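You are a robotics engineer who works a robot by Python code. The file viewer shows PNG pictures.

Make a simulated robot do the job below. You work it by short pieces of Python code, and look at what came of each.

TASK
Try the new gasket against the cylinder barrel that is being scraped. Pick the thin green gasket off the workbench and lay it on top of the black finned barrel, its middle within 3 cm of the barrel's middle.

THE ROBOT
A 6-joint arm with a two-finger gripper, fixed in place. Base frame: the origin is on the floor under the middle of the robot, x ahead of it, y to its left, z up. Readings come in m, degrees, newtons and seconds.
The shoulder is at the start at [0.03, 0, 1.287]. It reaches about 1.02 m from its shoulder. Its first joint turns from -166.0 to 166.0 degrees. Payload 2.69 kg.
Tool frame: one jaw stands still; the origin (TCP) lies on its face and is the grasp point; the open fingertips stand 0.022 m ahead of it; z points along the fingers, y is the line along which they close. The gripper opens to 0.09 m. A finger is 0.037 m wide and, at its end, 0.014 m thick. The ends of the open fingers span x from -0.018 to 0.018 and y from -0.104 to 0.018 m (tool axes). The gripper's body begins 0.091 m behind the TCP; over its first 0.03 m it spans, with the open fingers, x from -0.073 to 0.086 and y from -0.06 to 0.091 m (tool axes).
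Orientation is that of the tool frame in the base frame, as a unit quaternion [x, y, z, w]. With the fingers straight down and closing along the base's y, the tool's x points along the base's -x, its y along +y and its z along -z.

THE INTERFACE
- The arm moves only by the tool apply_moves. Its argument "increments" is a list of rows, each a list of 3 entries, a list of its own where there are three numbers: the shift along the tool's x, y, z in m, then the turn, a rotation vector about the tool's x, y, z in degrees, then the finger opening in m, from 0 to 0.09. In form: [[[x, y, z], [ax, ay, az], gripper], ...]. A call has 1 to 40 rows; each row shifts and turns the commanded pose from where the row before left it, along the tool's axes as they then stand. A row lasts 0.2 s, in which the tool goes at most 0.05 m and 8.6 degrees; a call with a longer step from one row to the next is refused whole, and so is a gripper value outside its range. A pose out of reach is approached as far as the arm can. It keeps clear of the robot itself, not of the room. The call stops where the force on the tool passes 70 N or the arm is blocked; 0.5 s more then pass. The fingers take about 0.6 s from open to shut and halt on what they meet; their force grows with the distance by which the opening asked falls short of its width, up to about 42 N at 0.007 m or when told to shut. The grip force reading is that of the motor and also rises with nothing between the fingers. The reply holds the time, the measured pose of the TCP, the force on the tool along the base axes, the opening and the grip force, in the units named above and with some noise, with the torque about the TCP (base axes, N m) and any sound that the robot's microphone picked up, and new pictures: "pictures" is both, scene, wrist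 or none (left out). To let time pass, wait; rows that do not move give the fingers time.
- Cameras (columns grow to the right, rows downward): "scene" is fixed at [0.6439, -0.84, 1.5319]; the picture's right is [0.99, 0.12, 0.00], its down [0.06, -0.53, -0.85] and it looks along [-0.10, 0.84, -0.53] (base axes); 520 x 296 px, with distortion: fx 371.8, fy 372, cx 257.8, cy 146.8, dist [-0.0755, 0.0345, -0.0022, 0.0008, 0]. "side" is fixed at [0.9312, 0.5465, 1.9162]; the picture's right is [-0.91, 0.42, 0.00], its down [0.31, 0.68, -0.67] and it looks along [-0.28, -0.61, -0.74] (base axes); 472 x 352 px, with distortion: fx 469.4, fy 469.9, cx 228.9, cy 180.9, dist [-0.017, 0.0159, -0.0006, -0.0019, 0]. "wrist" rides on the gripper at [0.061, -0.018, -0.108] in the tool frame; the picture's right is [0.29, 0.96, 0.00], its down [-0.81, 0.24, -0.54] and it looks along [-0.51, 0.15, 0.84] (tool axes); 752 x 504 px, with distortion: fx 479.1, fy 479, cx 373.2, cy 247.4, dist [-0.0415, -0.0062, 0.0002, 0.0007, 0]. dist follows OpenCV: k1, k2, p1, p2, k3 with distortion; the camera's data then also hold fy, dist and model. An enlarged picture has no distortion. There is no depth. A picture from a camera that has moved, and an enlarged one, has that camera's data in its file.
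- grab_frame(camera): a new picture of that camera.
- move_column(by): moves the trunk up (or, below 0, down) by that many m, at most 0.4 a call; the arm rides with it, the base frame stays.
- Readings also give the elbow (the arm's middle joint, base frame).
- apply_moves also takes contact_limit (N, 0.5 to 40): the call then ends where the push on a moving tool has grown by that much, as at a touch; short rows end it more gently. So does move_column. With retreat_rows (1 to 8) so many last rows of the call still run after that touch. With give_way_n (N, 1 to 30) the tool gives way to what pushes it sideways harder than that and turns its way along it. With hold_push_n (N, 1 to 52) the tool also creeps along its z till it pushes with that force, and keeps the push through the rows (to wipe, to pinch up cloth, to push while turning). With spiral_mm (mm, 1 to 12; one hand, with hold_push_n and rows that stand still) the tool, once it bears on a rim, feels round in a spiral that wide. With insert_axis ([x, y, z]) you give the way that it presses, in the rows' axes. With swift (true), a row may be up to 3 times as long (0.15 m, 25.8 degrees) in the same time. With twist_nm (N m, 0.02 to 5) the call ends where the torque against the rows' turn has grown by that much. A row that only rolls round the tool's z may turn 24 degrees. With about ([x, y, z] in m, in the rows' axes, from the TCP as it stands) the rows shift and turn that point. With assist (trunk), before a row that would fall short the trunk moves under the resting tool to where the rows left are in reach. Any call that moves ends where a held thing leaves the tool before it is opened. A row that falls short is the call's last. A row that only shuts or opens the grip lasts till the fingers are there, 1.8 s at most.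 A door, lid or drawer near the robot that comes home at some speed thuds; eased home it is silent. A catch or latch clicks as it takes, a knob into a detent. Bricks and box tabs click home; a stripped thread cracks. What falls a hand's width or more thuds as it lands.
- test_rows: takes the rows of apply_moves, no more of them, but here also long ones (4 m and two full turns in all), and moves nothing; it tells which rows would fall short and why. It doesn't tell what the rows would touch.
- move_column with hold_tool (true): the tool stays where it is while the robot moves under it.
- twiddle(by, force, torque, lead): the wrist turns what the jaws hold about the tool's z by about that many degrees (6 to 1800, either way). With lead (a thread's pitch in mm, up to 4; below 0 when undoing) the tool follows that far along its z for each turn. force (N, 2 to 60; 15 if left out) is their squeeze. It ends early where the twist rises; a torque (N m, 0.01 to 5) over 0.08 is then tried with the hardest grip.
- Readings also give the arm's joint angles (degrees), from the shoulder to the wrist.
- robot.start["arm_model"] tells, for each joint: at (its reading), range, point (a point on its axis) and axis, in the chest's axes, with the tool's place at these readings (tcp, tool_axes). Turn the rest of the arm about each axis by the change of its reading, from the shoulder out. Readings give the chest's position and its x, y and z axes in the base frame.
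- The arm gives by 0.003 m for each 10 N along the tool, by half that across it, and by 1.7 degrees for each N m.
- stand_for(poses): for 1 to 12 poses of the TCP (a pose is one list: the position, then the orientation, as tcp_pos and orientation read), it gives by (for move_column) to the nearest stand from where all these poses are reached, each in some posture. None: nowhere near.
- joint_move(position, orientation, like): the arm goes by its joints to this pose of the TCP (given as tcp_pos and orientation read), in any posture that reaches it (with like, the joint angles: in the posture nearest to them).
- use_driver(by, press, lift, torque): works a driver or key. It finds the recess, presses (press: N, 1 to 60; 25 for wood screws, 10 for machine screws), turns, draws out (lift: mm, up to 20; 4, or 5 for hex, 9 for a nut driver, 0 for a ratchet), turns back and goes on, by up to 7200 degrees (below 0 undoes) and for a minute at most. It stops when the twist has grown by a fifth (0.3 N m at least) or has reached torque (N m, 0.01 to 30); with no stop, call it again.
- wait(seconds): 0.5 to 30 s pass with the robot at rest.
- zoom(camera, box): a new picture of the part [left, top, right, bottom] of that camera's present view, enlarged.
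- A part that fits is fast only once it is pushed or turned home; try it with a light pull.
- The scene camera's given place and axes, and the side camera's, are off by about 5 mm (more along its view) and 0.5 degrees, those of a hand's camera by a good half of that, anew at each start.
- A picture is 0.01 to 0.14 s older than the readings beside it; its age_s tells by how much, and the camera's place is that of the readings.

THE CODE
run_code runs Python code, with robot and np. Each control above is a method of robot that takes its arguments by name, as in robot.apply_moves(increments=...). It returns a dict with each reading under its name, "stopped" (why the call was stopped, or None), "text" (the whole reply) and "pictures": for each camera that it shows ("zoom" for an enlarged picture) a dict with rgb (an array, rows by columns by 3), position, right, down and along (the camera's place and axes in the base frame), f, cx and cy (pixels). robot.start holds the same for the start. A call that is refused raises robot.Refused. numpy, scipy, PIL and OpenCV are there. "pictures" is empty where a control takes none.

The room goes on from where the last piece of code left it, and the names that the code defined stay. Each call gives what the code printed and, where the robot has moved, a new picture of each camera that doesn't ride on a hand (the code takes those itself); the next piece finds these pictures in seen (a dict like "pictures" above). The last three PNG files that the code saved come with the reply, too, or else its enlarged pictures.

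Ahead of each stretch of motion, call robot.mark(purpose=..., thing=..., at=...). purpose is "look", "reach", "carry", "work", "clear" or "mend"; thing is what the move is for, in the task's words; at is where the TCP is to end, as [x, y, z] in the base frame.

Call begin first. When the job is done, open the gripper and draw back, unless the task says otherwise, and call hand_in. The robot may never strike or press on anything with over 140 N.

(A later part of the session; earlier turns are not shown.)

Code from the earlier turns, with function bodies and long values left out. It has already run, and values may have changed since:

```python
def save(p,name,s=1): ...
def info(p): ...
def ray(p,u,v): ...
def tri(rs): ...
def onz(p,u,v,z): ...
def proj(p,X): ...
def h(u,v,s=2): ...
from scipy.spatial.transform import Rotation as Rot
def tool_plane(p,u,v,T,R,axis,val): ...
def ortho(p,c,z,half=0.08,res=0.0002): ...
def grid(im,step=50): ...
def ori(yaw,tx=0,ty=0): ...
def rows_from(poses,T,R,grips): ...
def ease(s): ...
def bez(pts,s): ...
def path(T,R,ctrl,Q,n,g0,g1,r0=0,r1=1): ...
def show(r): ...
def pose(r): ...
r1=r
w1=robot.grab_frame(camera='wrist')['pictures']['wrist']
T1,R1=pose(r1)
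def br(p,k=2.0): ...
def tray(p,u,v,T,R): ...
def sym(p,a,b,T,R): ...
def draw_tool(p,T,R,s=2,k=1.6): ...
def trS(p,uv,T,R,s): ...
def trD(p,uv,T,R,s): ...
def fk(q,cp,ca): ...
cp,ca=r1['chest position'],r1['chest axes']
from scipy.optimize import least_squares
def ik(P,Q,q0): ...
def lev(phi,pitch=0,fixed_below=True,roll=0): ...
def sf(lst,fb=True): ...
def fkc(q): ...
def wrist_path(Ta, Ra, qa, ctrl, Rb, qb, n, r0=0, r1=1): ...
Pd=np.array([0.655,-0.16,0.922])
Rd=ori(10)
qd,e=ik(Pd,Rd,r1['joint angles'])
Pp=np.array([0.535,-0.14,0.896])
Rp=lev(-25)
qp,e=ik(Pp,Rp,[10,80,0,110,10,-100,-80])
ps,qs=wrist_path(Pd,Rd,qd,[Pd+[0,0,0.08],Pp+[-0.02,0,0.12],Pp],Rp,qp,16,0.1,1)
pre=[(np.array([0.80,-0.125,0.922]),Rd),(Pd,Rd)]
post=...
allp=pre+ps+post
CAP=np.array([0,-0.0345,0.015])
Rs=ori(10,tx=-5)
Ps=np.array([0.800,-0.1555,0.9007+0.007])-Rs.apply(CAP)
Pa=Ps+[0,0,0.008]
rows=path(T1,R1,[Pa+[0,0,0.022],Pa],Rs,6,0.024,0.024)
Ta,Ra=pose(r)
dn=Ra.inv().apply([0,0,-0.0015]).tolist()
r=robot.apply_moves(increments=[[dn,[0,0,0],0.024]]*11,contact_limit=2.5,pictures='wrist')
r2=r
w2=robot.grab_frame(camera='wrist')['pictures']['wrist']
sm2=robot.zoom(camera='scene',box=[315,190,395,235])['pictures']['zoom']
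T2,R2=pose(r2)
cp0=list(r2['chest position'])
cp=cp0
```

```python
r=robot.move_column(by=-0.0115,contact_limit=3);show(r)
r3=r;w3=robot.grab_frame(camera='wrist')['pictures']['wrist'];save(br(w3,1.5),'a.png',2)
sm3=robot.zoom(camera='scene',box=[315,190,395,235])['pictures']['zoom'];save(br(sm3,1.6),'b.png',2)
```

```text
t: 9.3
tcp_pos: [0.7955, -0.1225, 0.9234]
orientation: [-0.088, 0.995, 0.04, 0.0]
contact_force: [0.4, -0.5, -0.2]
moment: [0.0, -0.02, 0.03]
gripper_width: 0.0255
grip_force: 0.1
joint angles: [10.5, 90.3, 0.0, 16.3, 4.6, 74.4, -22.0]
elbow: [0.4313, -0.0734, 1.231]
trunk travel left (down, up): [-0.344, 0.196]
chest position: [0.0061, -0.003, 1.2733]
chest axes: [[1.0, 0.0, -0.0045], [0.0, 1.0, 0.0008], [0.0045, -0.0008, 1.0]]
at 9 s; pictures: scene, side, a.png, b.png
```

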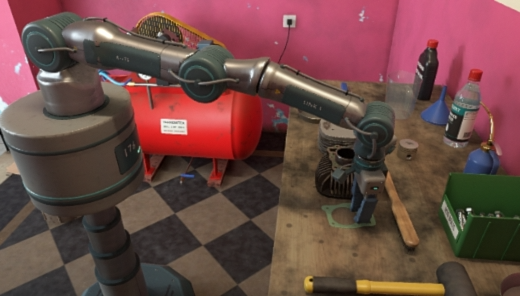

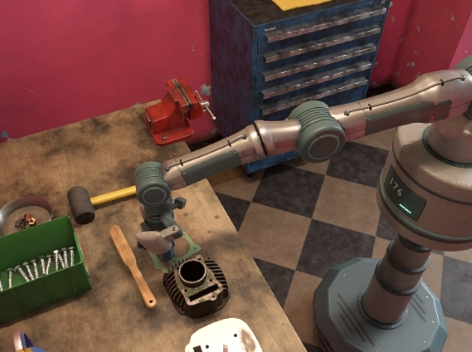

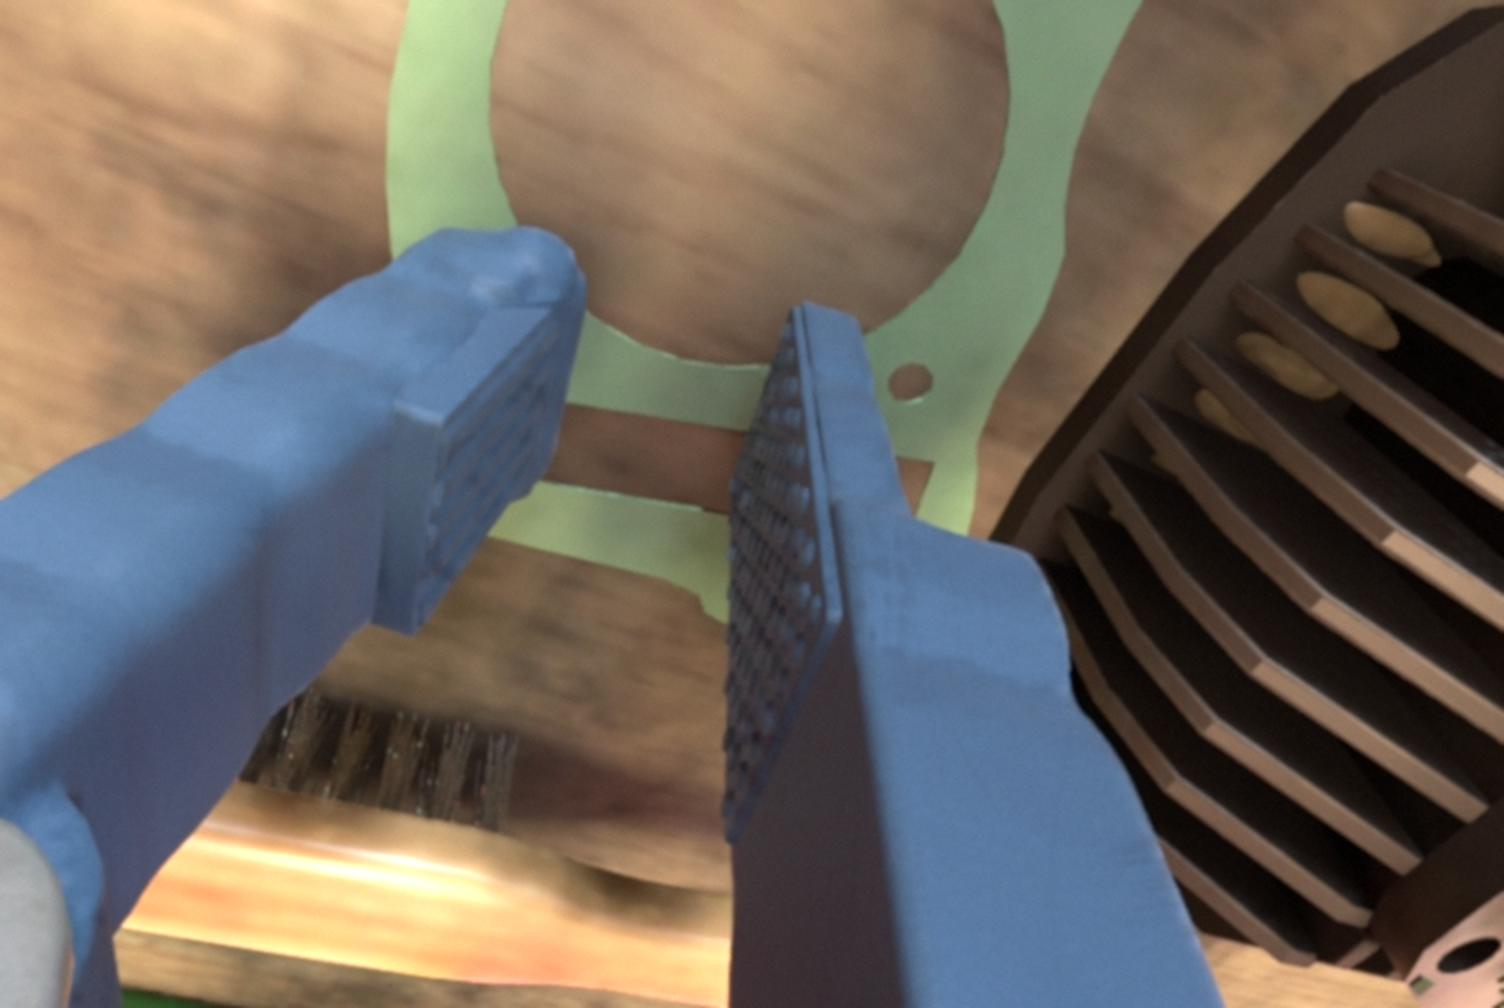

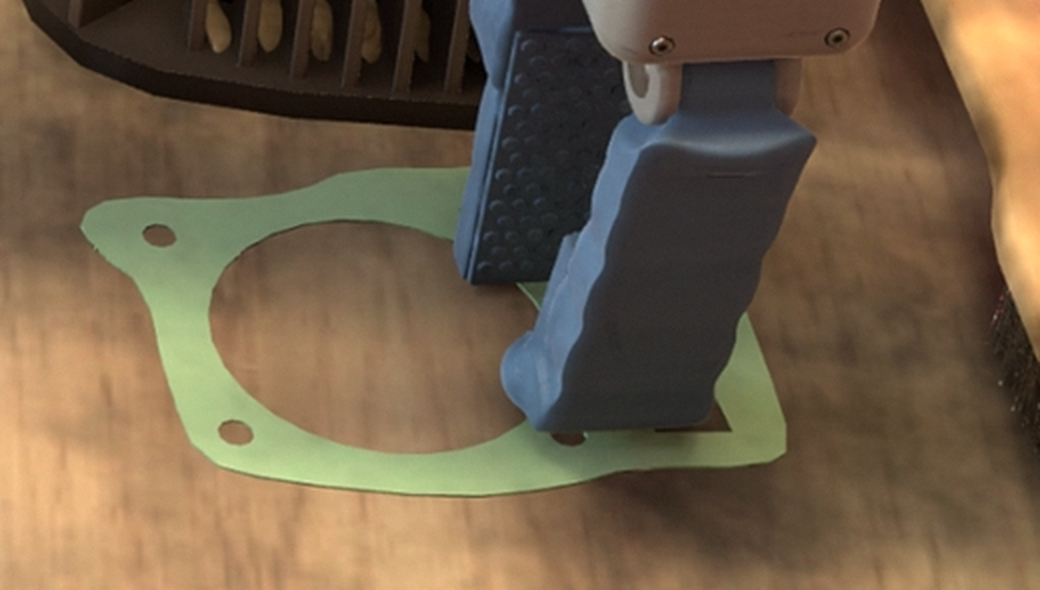

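```python
print(tri([ray(w1,*h(983,439)),ray(w2,*h(894,352)),ray(w3,*h(910,382))]))
r=robot.move_column(by=-0.0035,contact_limit=3);show(r)
r3=r;w3=robot.grab_frame(camera='wrist')['pictures']['wrist'];save(br(w3,1.5),'a.png',2)
sm3=robot.zoom(camera='scene',box=[315,190,395,235])['pictures']['zoom'];save(br(sm3,1.6),'b.png',2)
```

```text
(array([ 0.7859, -0.0988,  0.8963]), [np.float64(0.0003616042386301297), np.float64(0.0005642926120873066), np.float64(0.000380574270567907)])
t: 10.3
tcp_pos: [0.7954, -0.1222, 0.9233]
orientation: [-0.088, 0.995, 0.04, 0.0]
contact_force: [-0.5, 0.2, 1.2]
moment: [-0.04, -0.02, -0.01]
gripper_width: 0.0255
grip_force: 0.0
joint angles: [10.5, 90.1, 0.0, 16.9, 4.6, 74.0, -22.0]
elbow: [0.4277, -0.073, 1.2373]
trunk travel left (down, up): [-0.344, 0.196]
chest position: [0.006, -0.003, 1.2736]
chest axes: [[1.0, 0.0, -0.0044], [0.0, 1.0, 0.0008], [0.0044, -0.0008, 1.0]]
stopped: the force on the tool changed by as much as was asked; the commanded pose is now the measured one
at 10 s; pictures: scene, side, a.png, b.png
```

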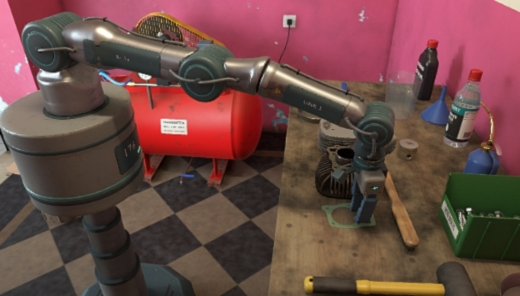

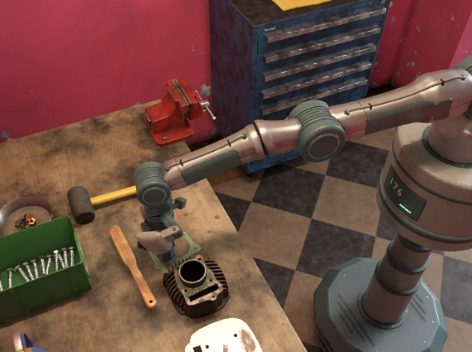

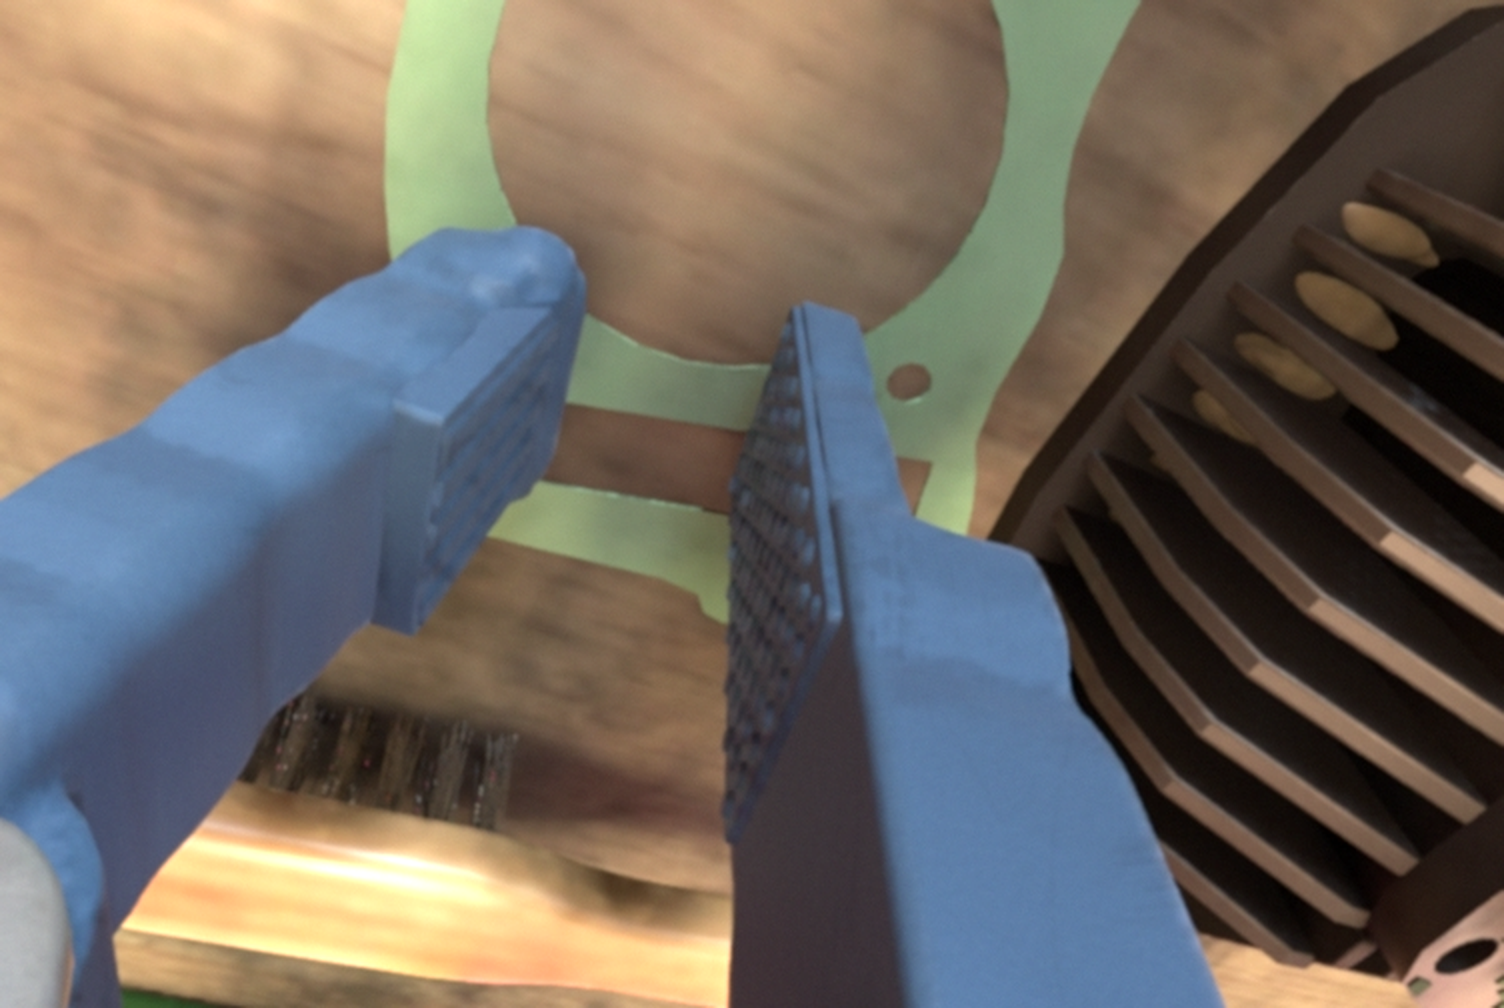

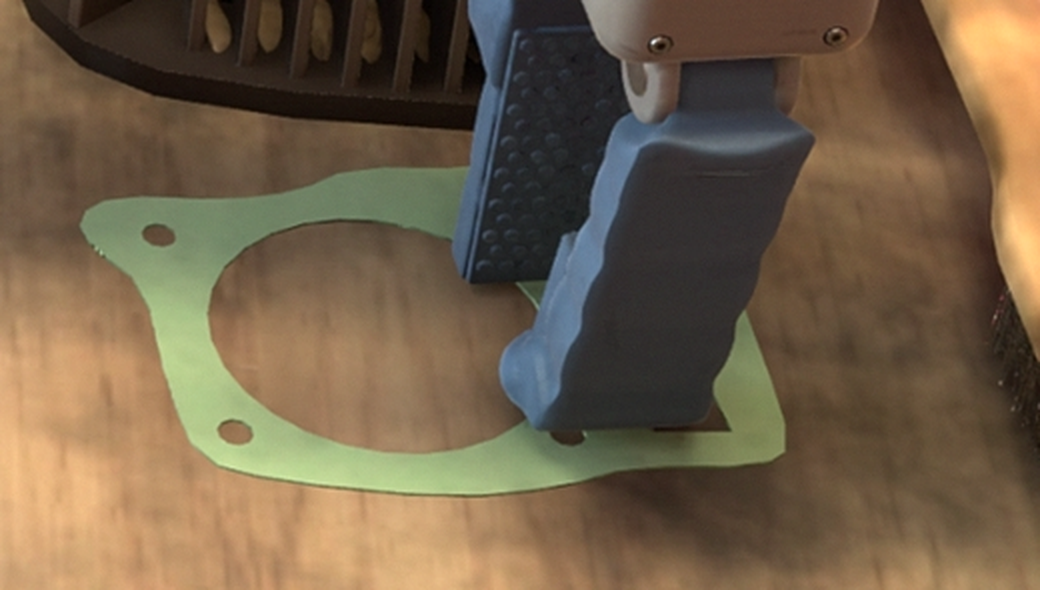

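```python
T3,R3=pose(r3)
robot.mark(purpose='work',thing='thin green gasket',at=(T3+[-0.145,-0.035,0]).tolist())
rows=path(T3,R3,[T3+[-0.02,-0.014,0],T3+[-0.05,-0.019,0]],R3,9,0.024,0.024)
r=robot.apply_moves(increments=rows,hold_push_n=4);show(r)
r4=r;w4=robot.grab_frame(camera='wrist')['pictures']['wrist'];save(br(w4,1.5),'a.png',2)
sm4=robot.zoom(camera='scene',box=[265,185,395,260])['pictures']['zoom'];save(br(sm4,1.6),'b.png',2)
```

```text
t: 12.5
tcp_pos: [0.7421, -0.1425, 0.9224]
orientation: [-0.088, 0.995, 0.039, 0.001]
contact_force: [1.6, 0.2, 3.3]
moment: [0.04, -0.06, 0.01]
gripper_width: 0.0255
grip_force: 0.0
joint angles: [12.7, 73.7, 0.0, 52.4, 5.4, 55.1, -26.1]
elbow: [0.421, -0.0873, 1.351]
joints allow a turn about the tool's z of: [190.0, -140.0]
trunk travel left (down, up): [-0.344, 0.196]
chest position: [0.0056, -0.003, 1.2736]
chest axes: [[1.0, 0.0, -0.0041], [0.0, 1.0, 0.0008], [0.0041, -0.0008, 1.0]]
at 13 s; pictures: scene, side, a.png, b.png
```

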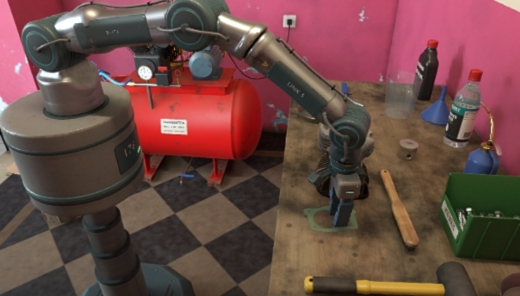

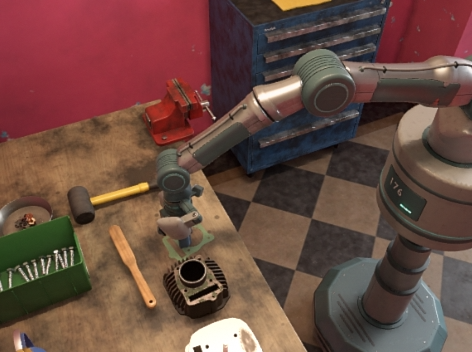

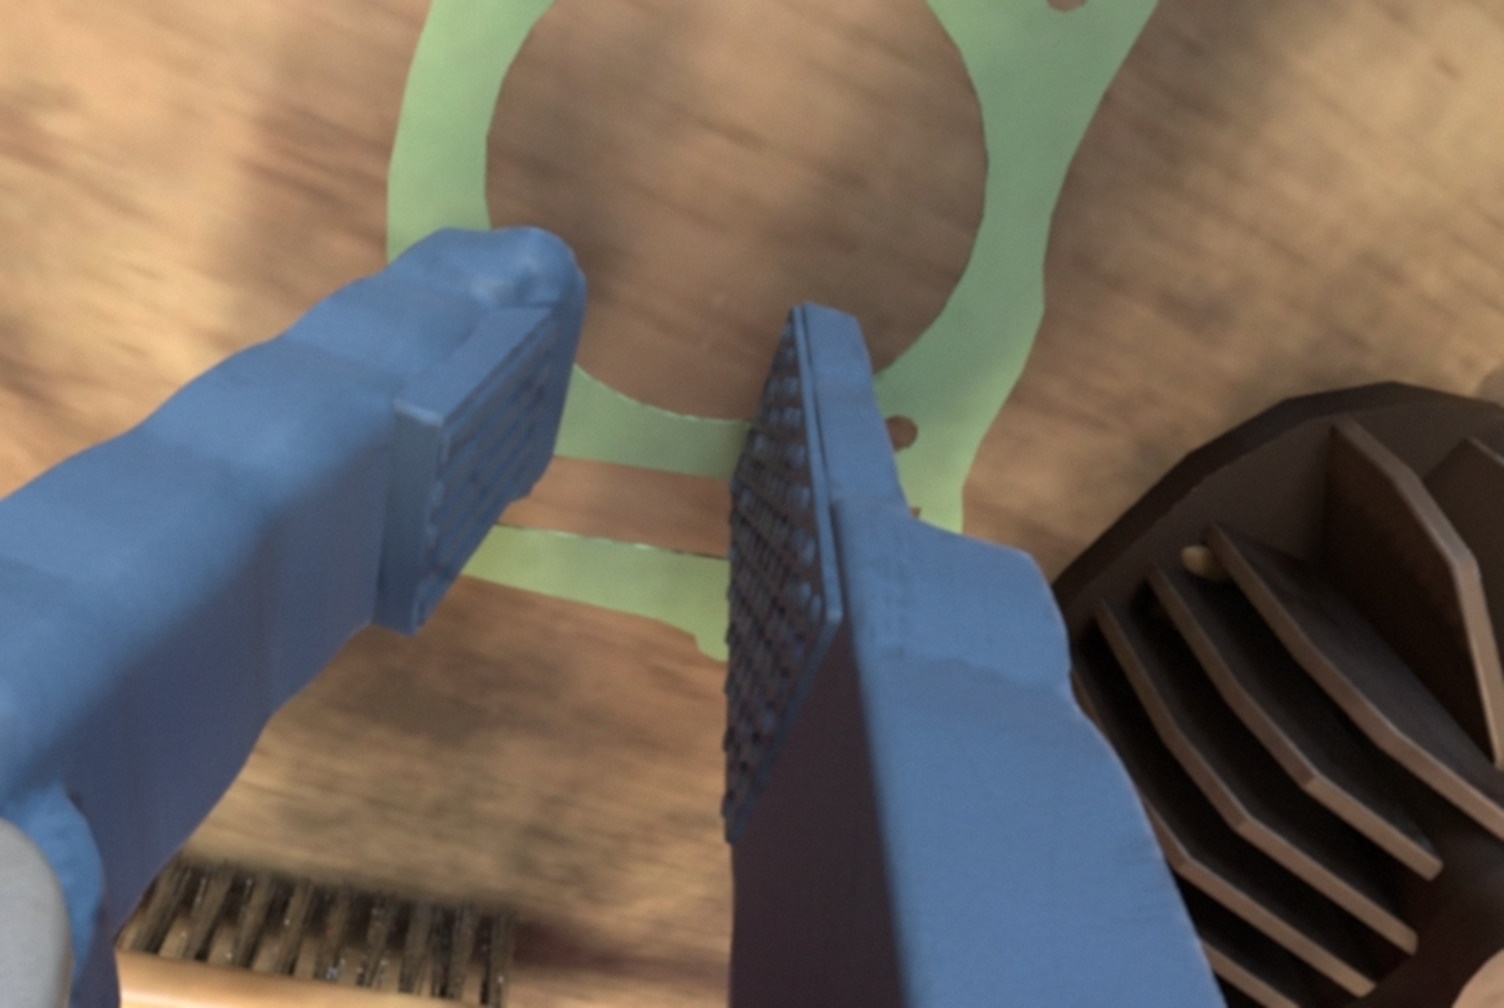

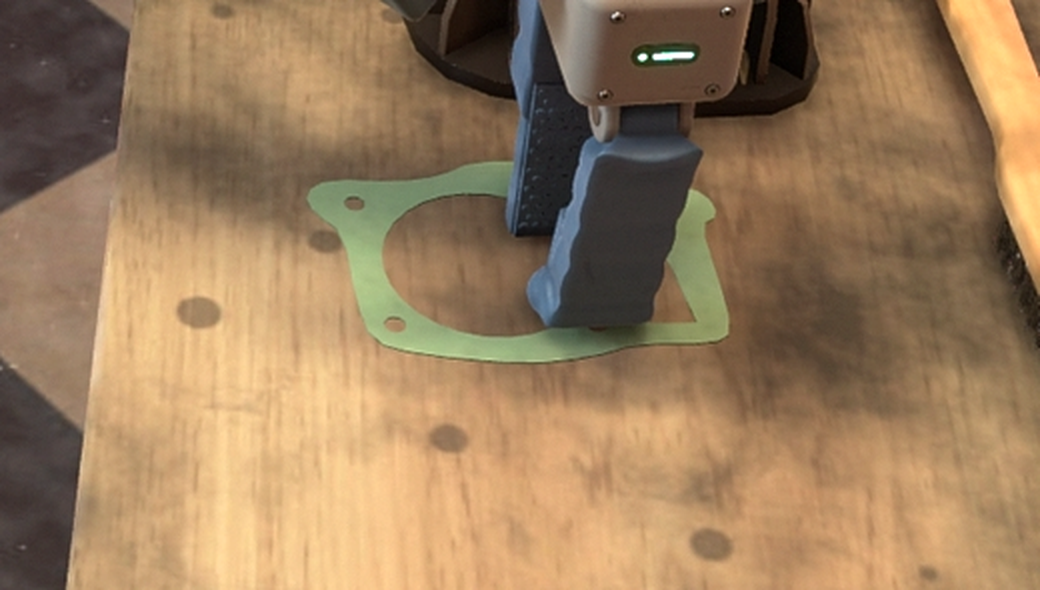

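```python
print(onz(sm4,*h(354,203),0.901),onz(sm4,*h(395,324),0.901),onz(sm4,*h(111,200),0.901),onz(sm4,*h(86,420),0.901))
dm4=robot.zoom(camera='side',box=[150,200,260,282])['pictures']['zoom'];save(br(dm4,1.3),'a.png',2)
o1=ortho(sm4,(0.68,-0.15),0.901,0.1,0.00025);o2=ortho(dm4,(0.68,-0.15),0.901,0.1,0.00025)
save(np.hstack([grid(o1,40),grid(o2,40)]),'b.png')
```

```text
[ 0.6864 -0.1254  0.901 ] [ 0.6994 -0.1796  0.901 ] [ 0.6075 -0.1336  0.901 ] [ 0.6076 -0.2314  0.901 ]
at 13 s; pictures: a.png, b.png
```

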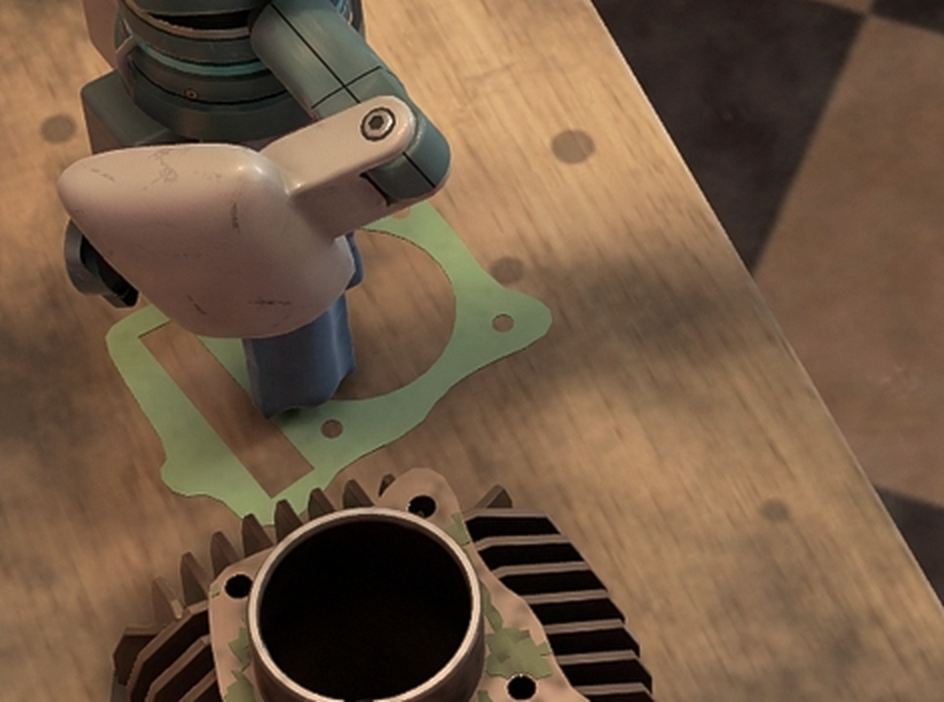

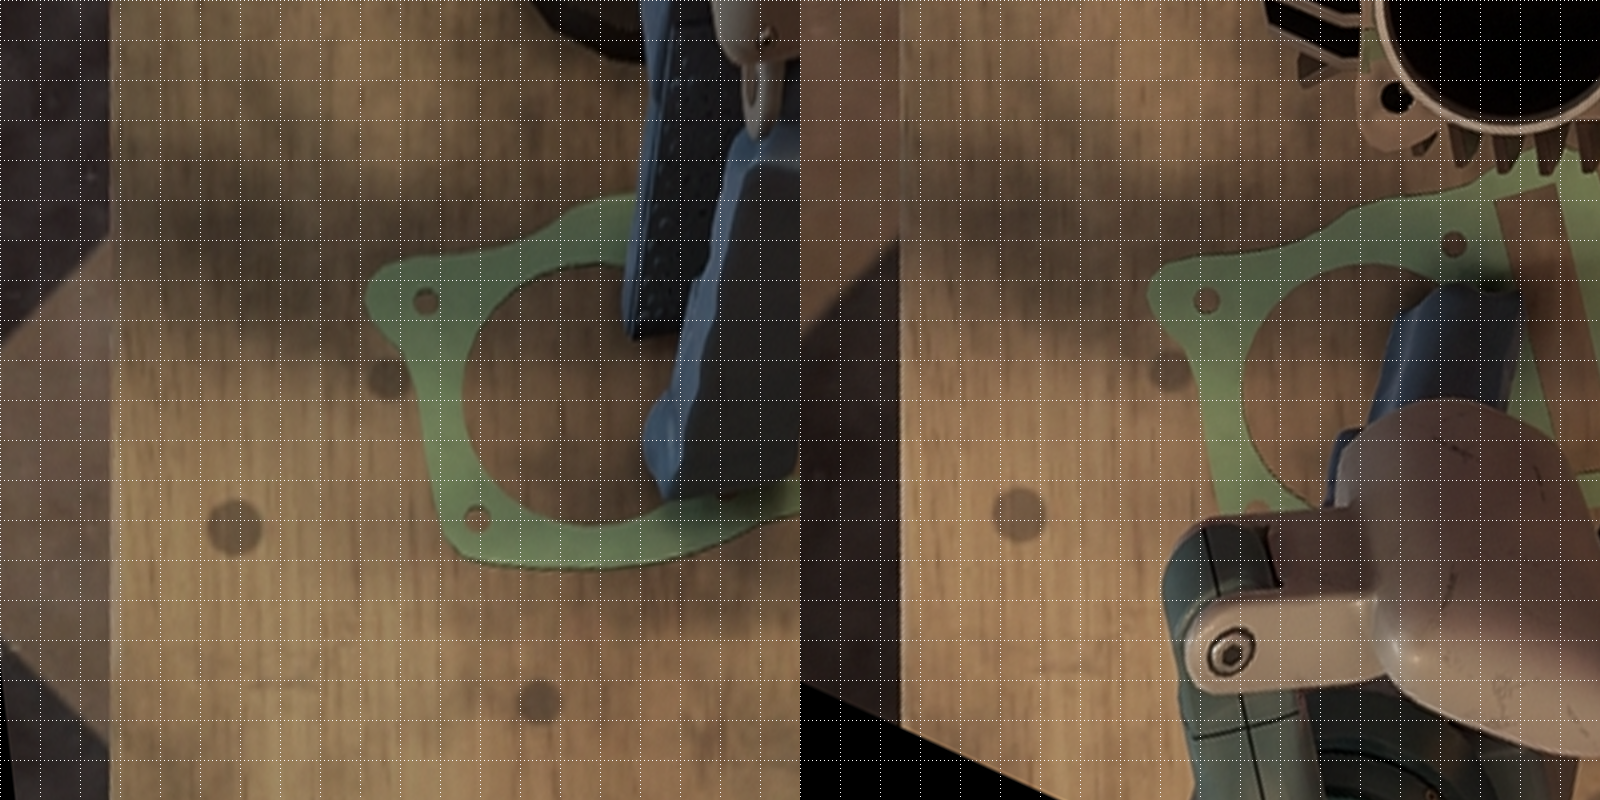

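```python
T4,R4=pose(r4)
robot.mark(purpose='work',thing='thin green gasket',at=(T4+[-0.103,-0.022,0]).tolist())
rows=path(T4,R4,[T4+[-0.103,-0.022,0]],R4,14,0.024,0.024)
r=robot.apply_moves(increments=rows,hold_push_n=4);show(r)
r5=r;w5=robot.grab_frame(camera='wrist')['pictures']['wrist'];save(br(w5,1.5),'a.png',2)
sm5=robot.zoom(camera='scene',box=[240,190,350,252])['pictures']['zoom'];save(br(sm5,1.6),'b.png',2)
dm5=robot.zoom(camera='side',box=[190,180,290,255])['pictures']['zoom']
save(np.hstack([grid(ortho(p,(0.62,-0.17),0.900,0.075,0.00025),40) for p in (sm5,dm5,w5)]),'c.png')
```

```text
t: 15.6
tcp_pos: [0.6406, -0.1643, 0.9224]
orientation: [-0.087, 0.995, 0.04, 0.001]
contact_force: [2.6, 1.7, 5.0]
moment: [0.02, 0.01, -0.08]
gripper_width: 0.0255
grip_force: 0.1
joint angles: [16.7, 61.2, 0.0, 81.5, 7.0, 38.8, -32.4]
elbow: [0.3903, -0.1069, 1.4354]
joints allow a turn about the tool's z of: [200.0, -140.0]
trunk travel left (down, up): [-0.344, 0.196]
chest position: [0.0056, -0.0001, 1.2743]
chest axes: [[1.0, -0.0001, -0.0037], [0.0001, 1.0, 0.0008], [0.0037, -0.0008, 1.0]]
at 16 s; pictures: scene, side, a.png, b.png, c.png
```

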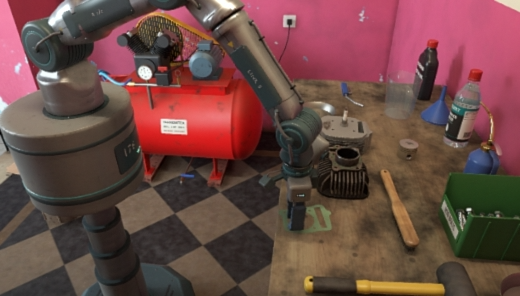

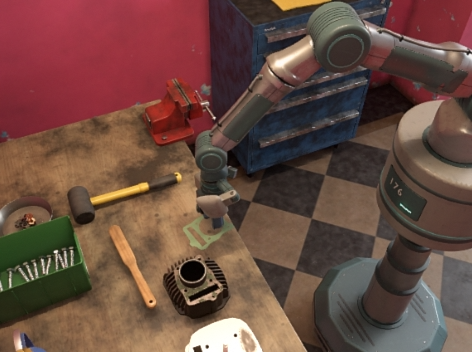

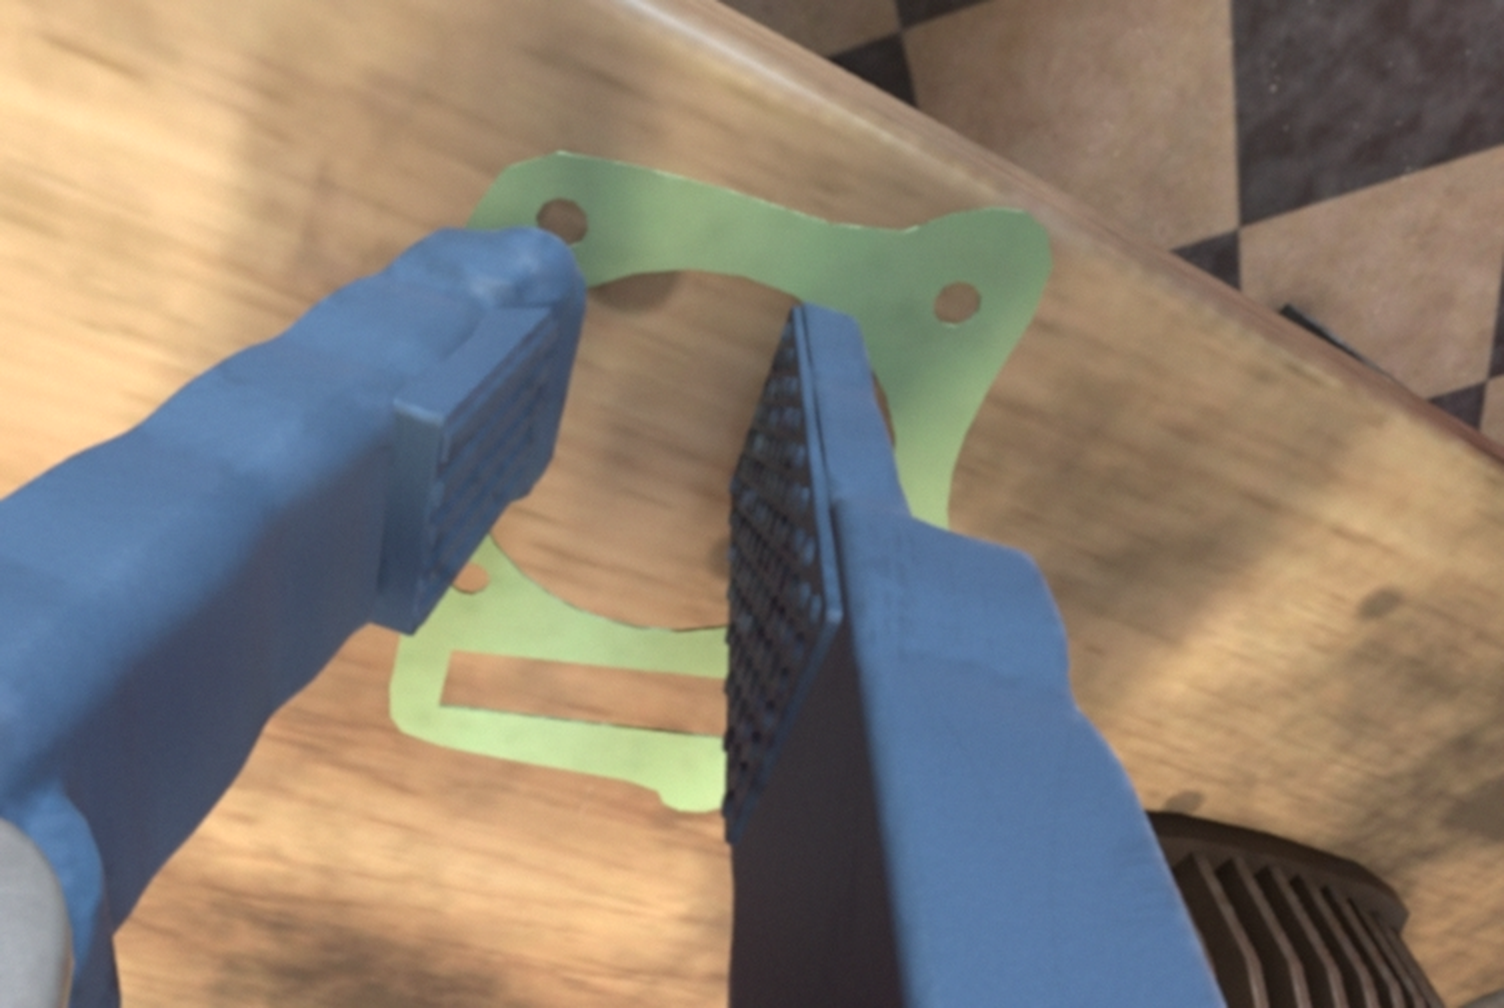

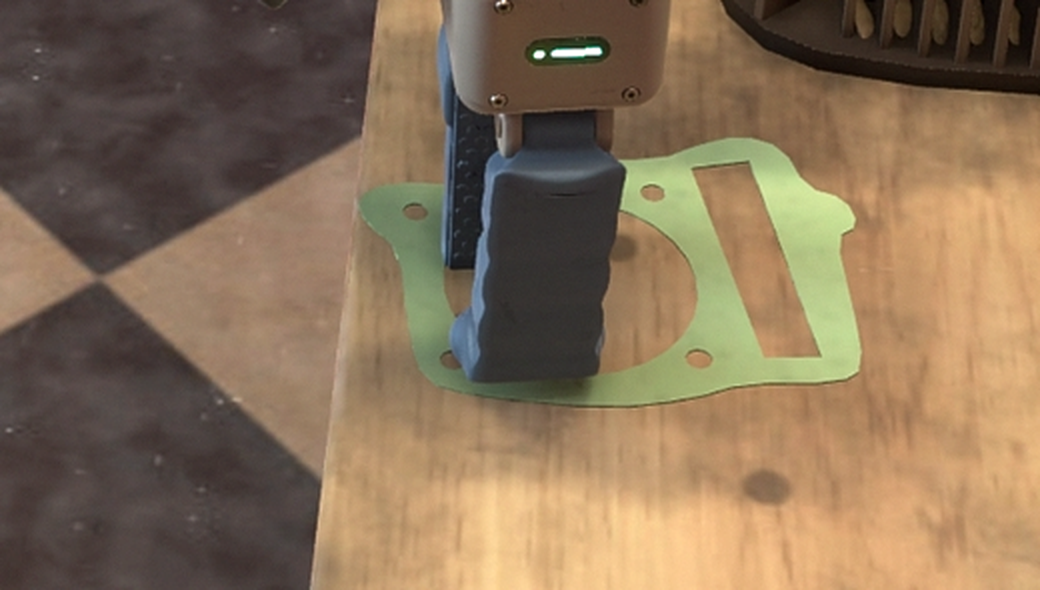

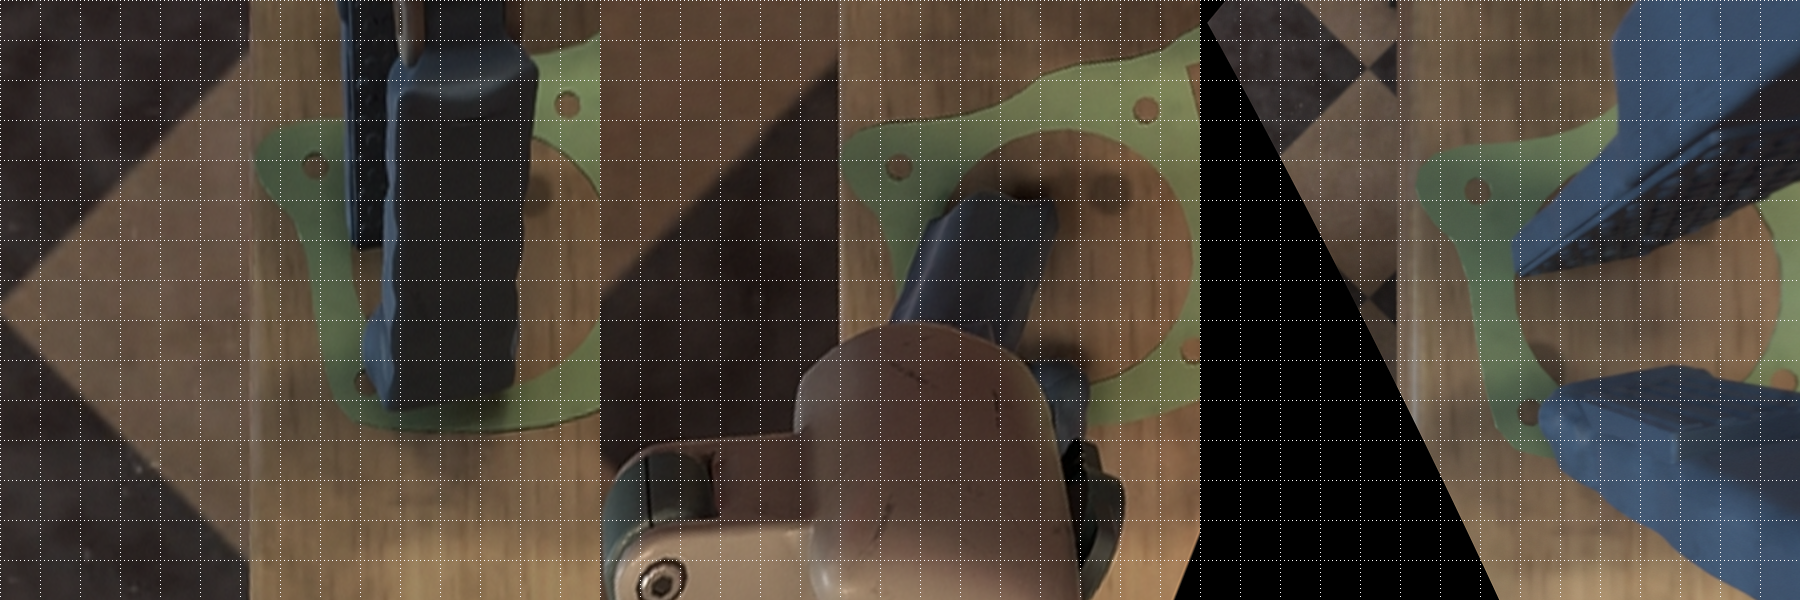

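```python
T5,R5=pose(r5)
robot.mark(purpose='work',thing='thin green gasket',at=(T5+[-0.037,-0.015,0]).tolist())
rows=path(T5,R5,[T5+[-0.037,-0.015,0]],R5,9,0.024,0.024)
r=robot.apply_moves(increments=rows,hold_push_n=4);show(r)
r6=r;w6=robot.grab_frame(camera='wrist')['pictures']['wrist'];save(br(w6,1.5),'a.png',2)
sm6=robot.zoom(camera='scene',box=[230,190,340,252])['pictures']['zoom'];save(br(sm6,1.6),'b.png',2)
dm6=robot.zoom(camera='side',box=[175,180,275,255])['pictures']['zoom']
save(np.hstack([grid(ortho(p,(0.62,-0.17),0.900,0.075,0.00025),40) for p in (sm6,dm6,w6)]),'c.png')
```

```text
t: 17.8
tcp_pos: [0.6034, -0.1805, 0.9216]
orientation: [-0.088, 0.995, 0.039, 0.001]
contact_force: [1.6, 0.7, 5.1]
moment: [0.0, -0.02, -0.01]
gripper_width: 0.0255
grip_force: 0.1
joint angles: [19.1, 58.3, 0.0, 88.7, 7.5, 34.7, -35.5]
elbow: [0.3762, -0.122, 1.4576]
joints allow a turn about the tool's z of: [200.0, -130.0]
trunk travel left (down, up): [-0.344, 0.196]
chest position: [0.0055, -0.0003, 1.2743]
chest axes: [[1.0, 0.0, -0.0036], [0.0, 1.0, 0.0009], [0.0036, -0.0009, 1.0]]
at 18 s; pictures: scene, side, a.png, b.png, c.png
```

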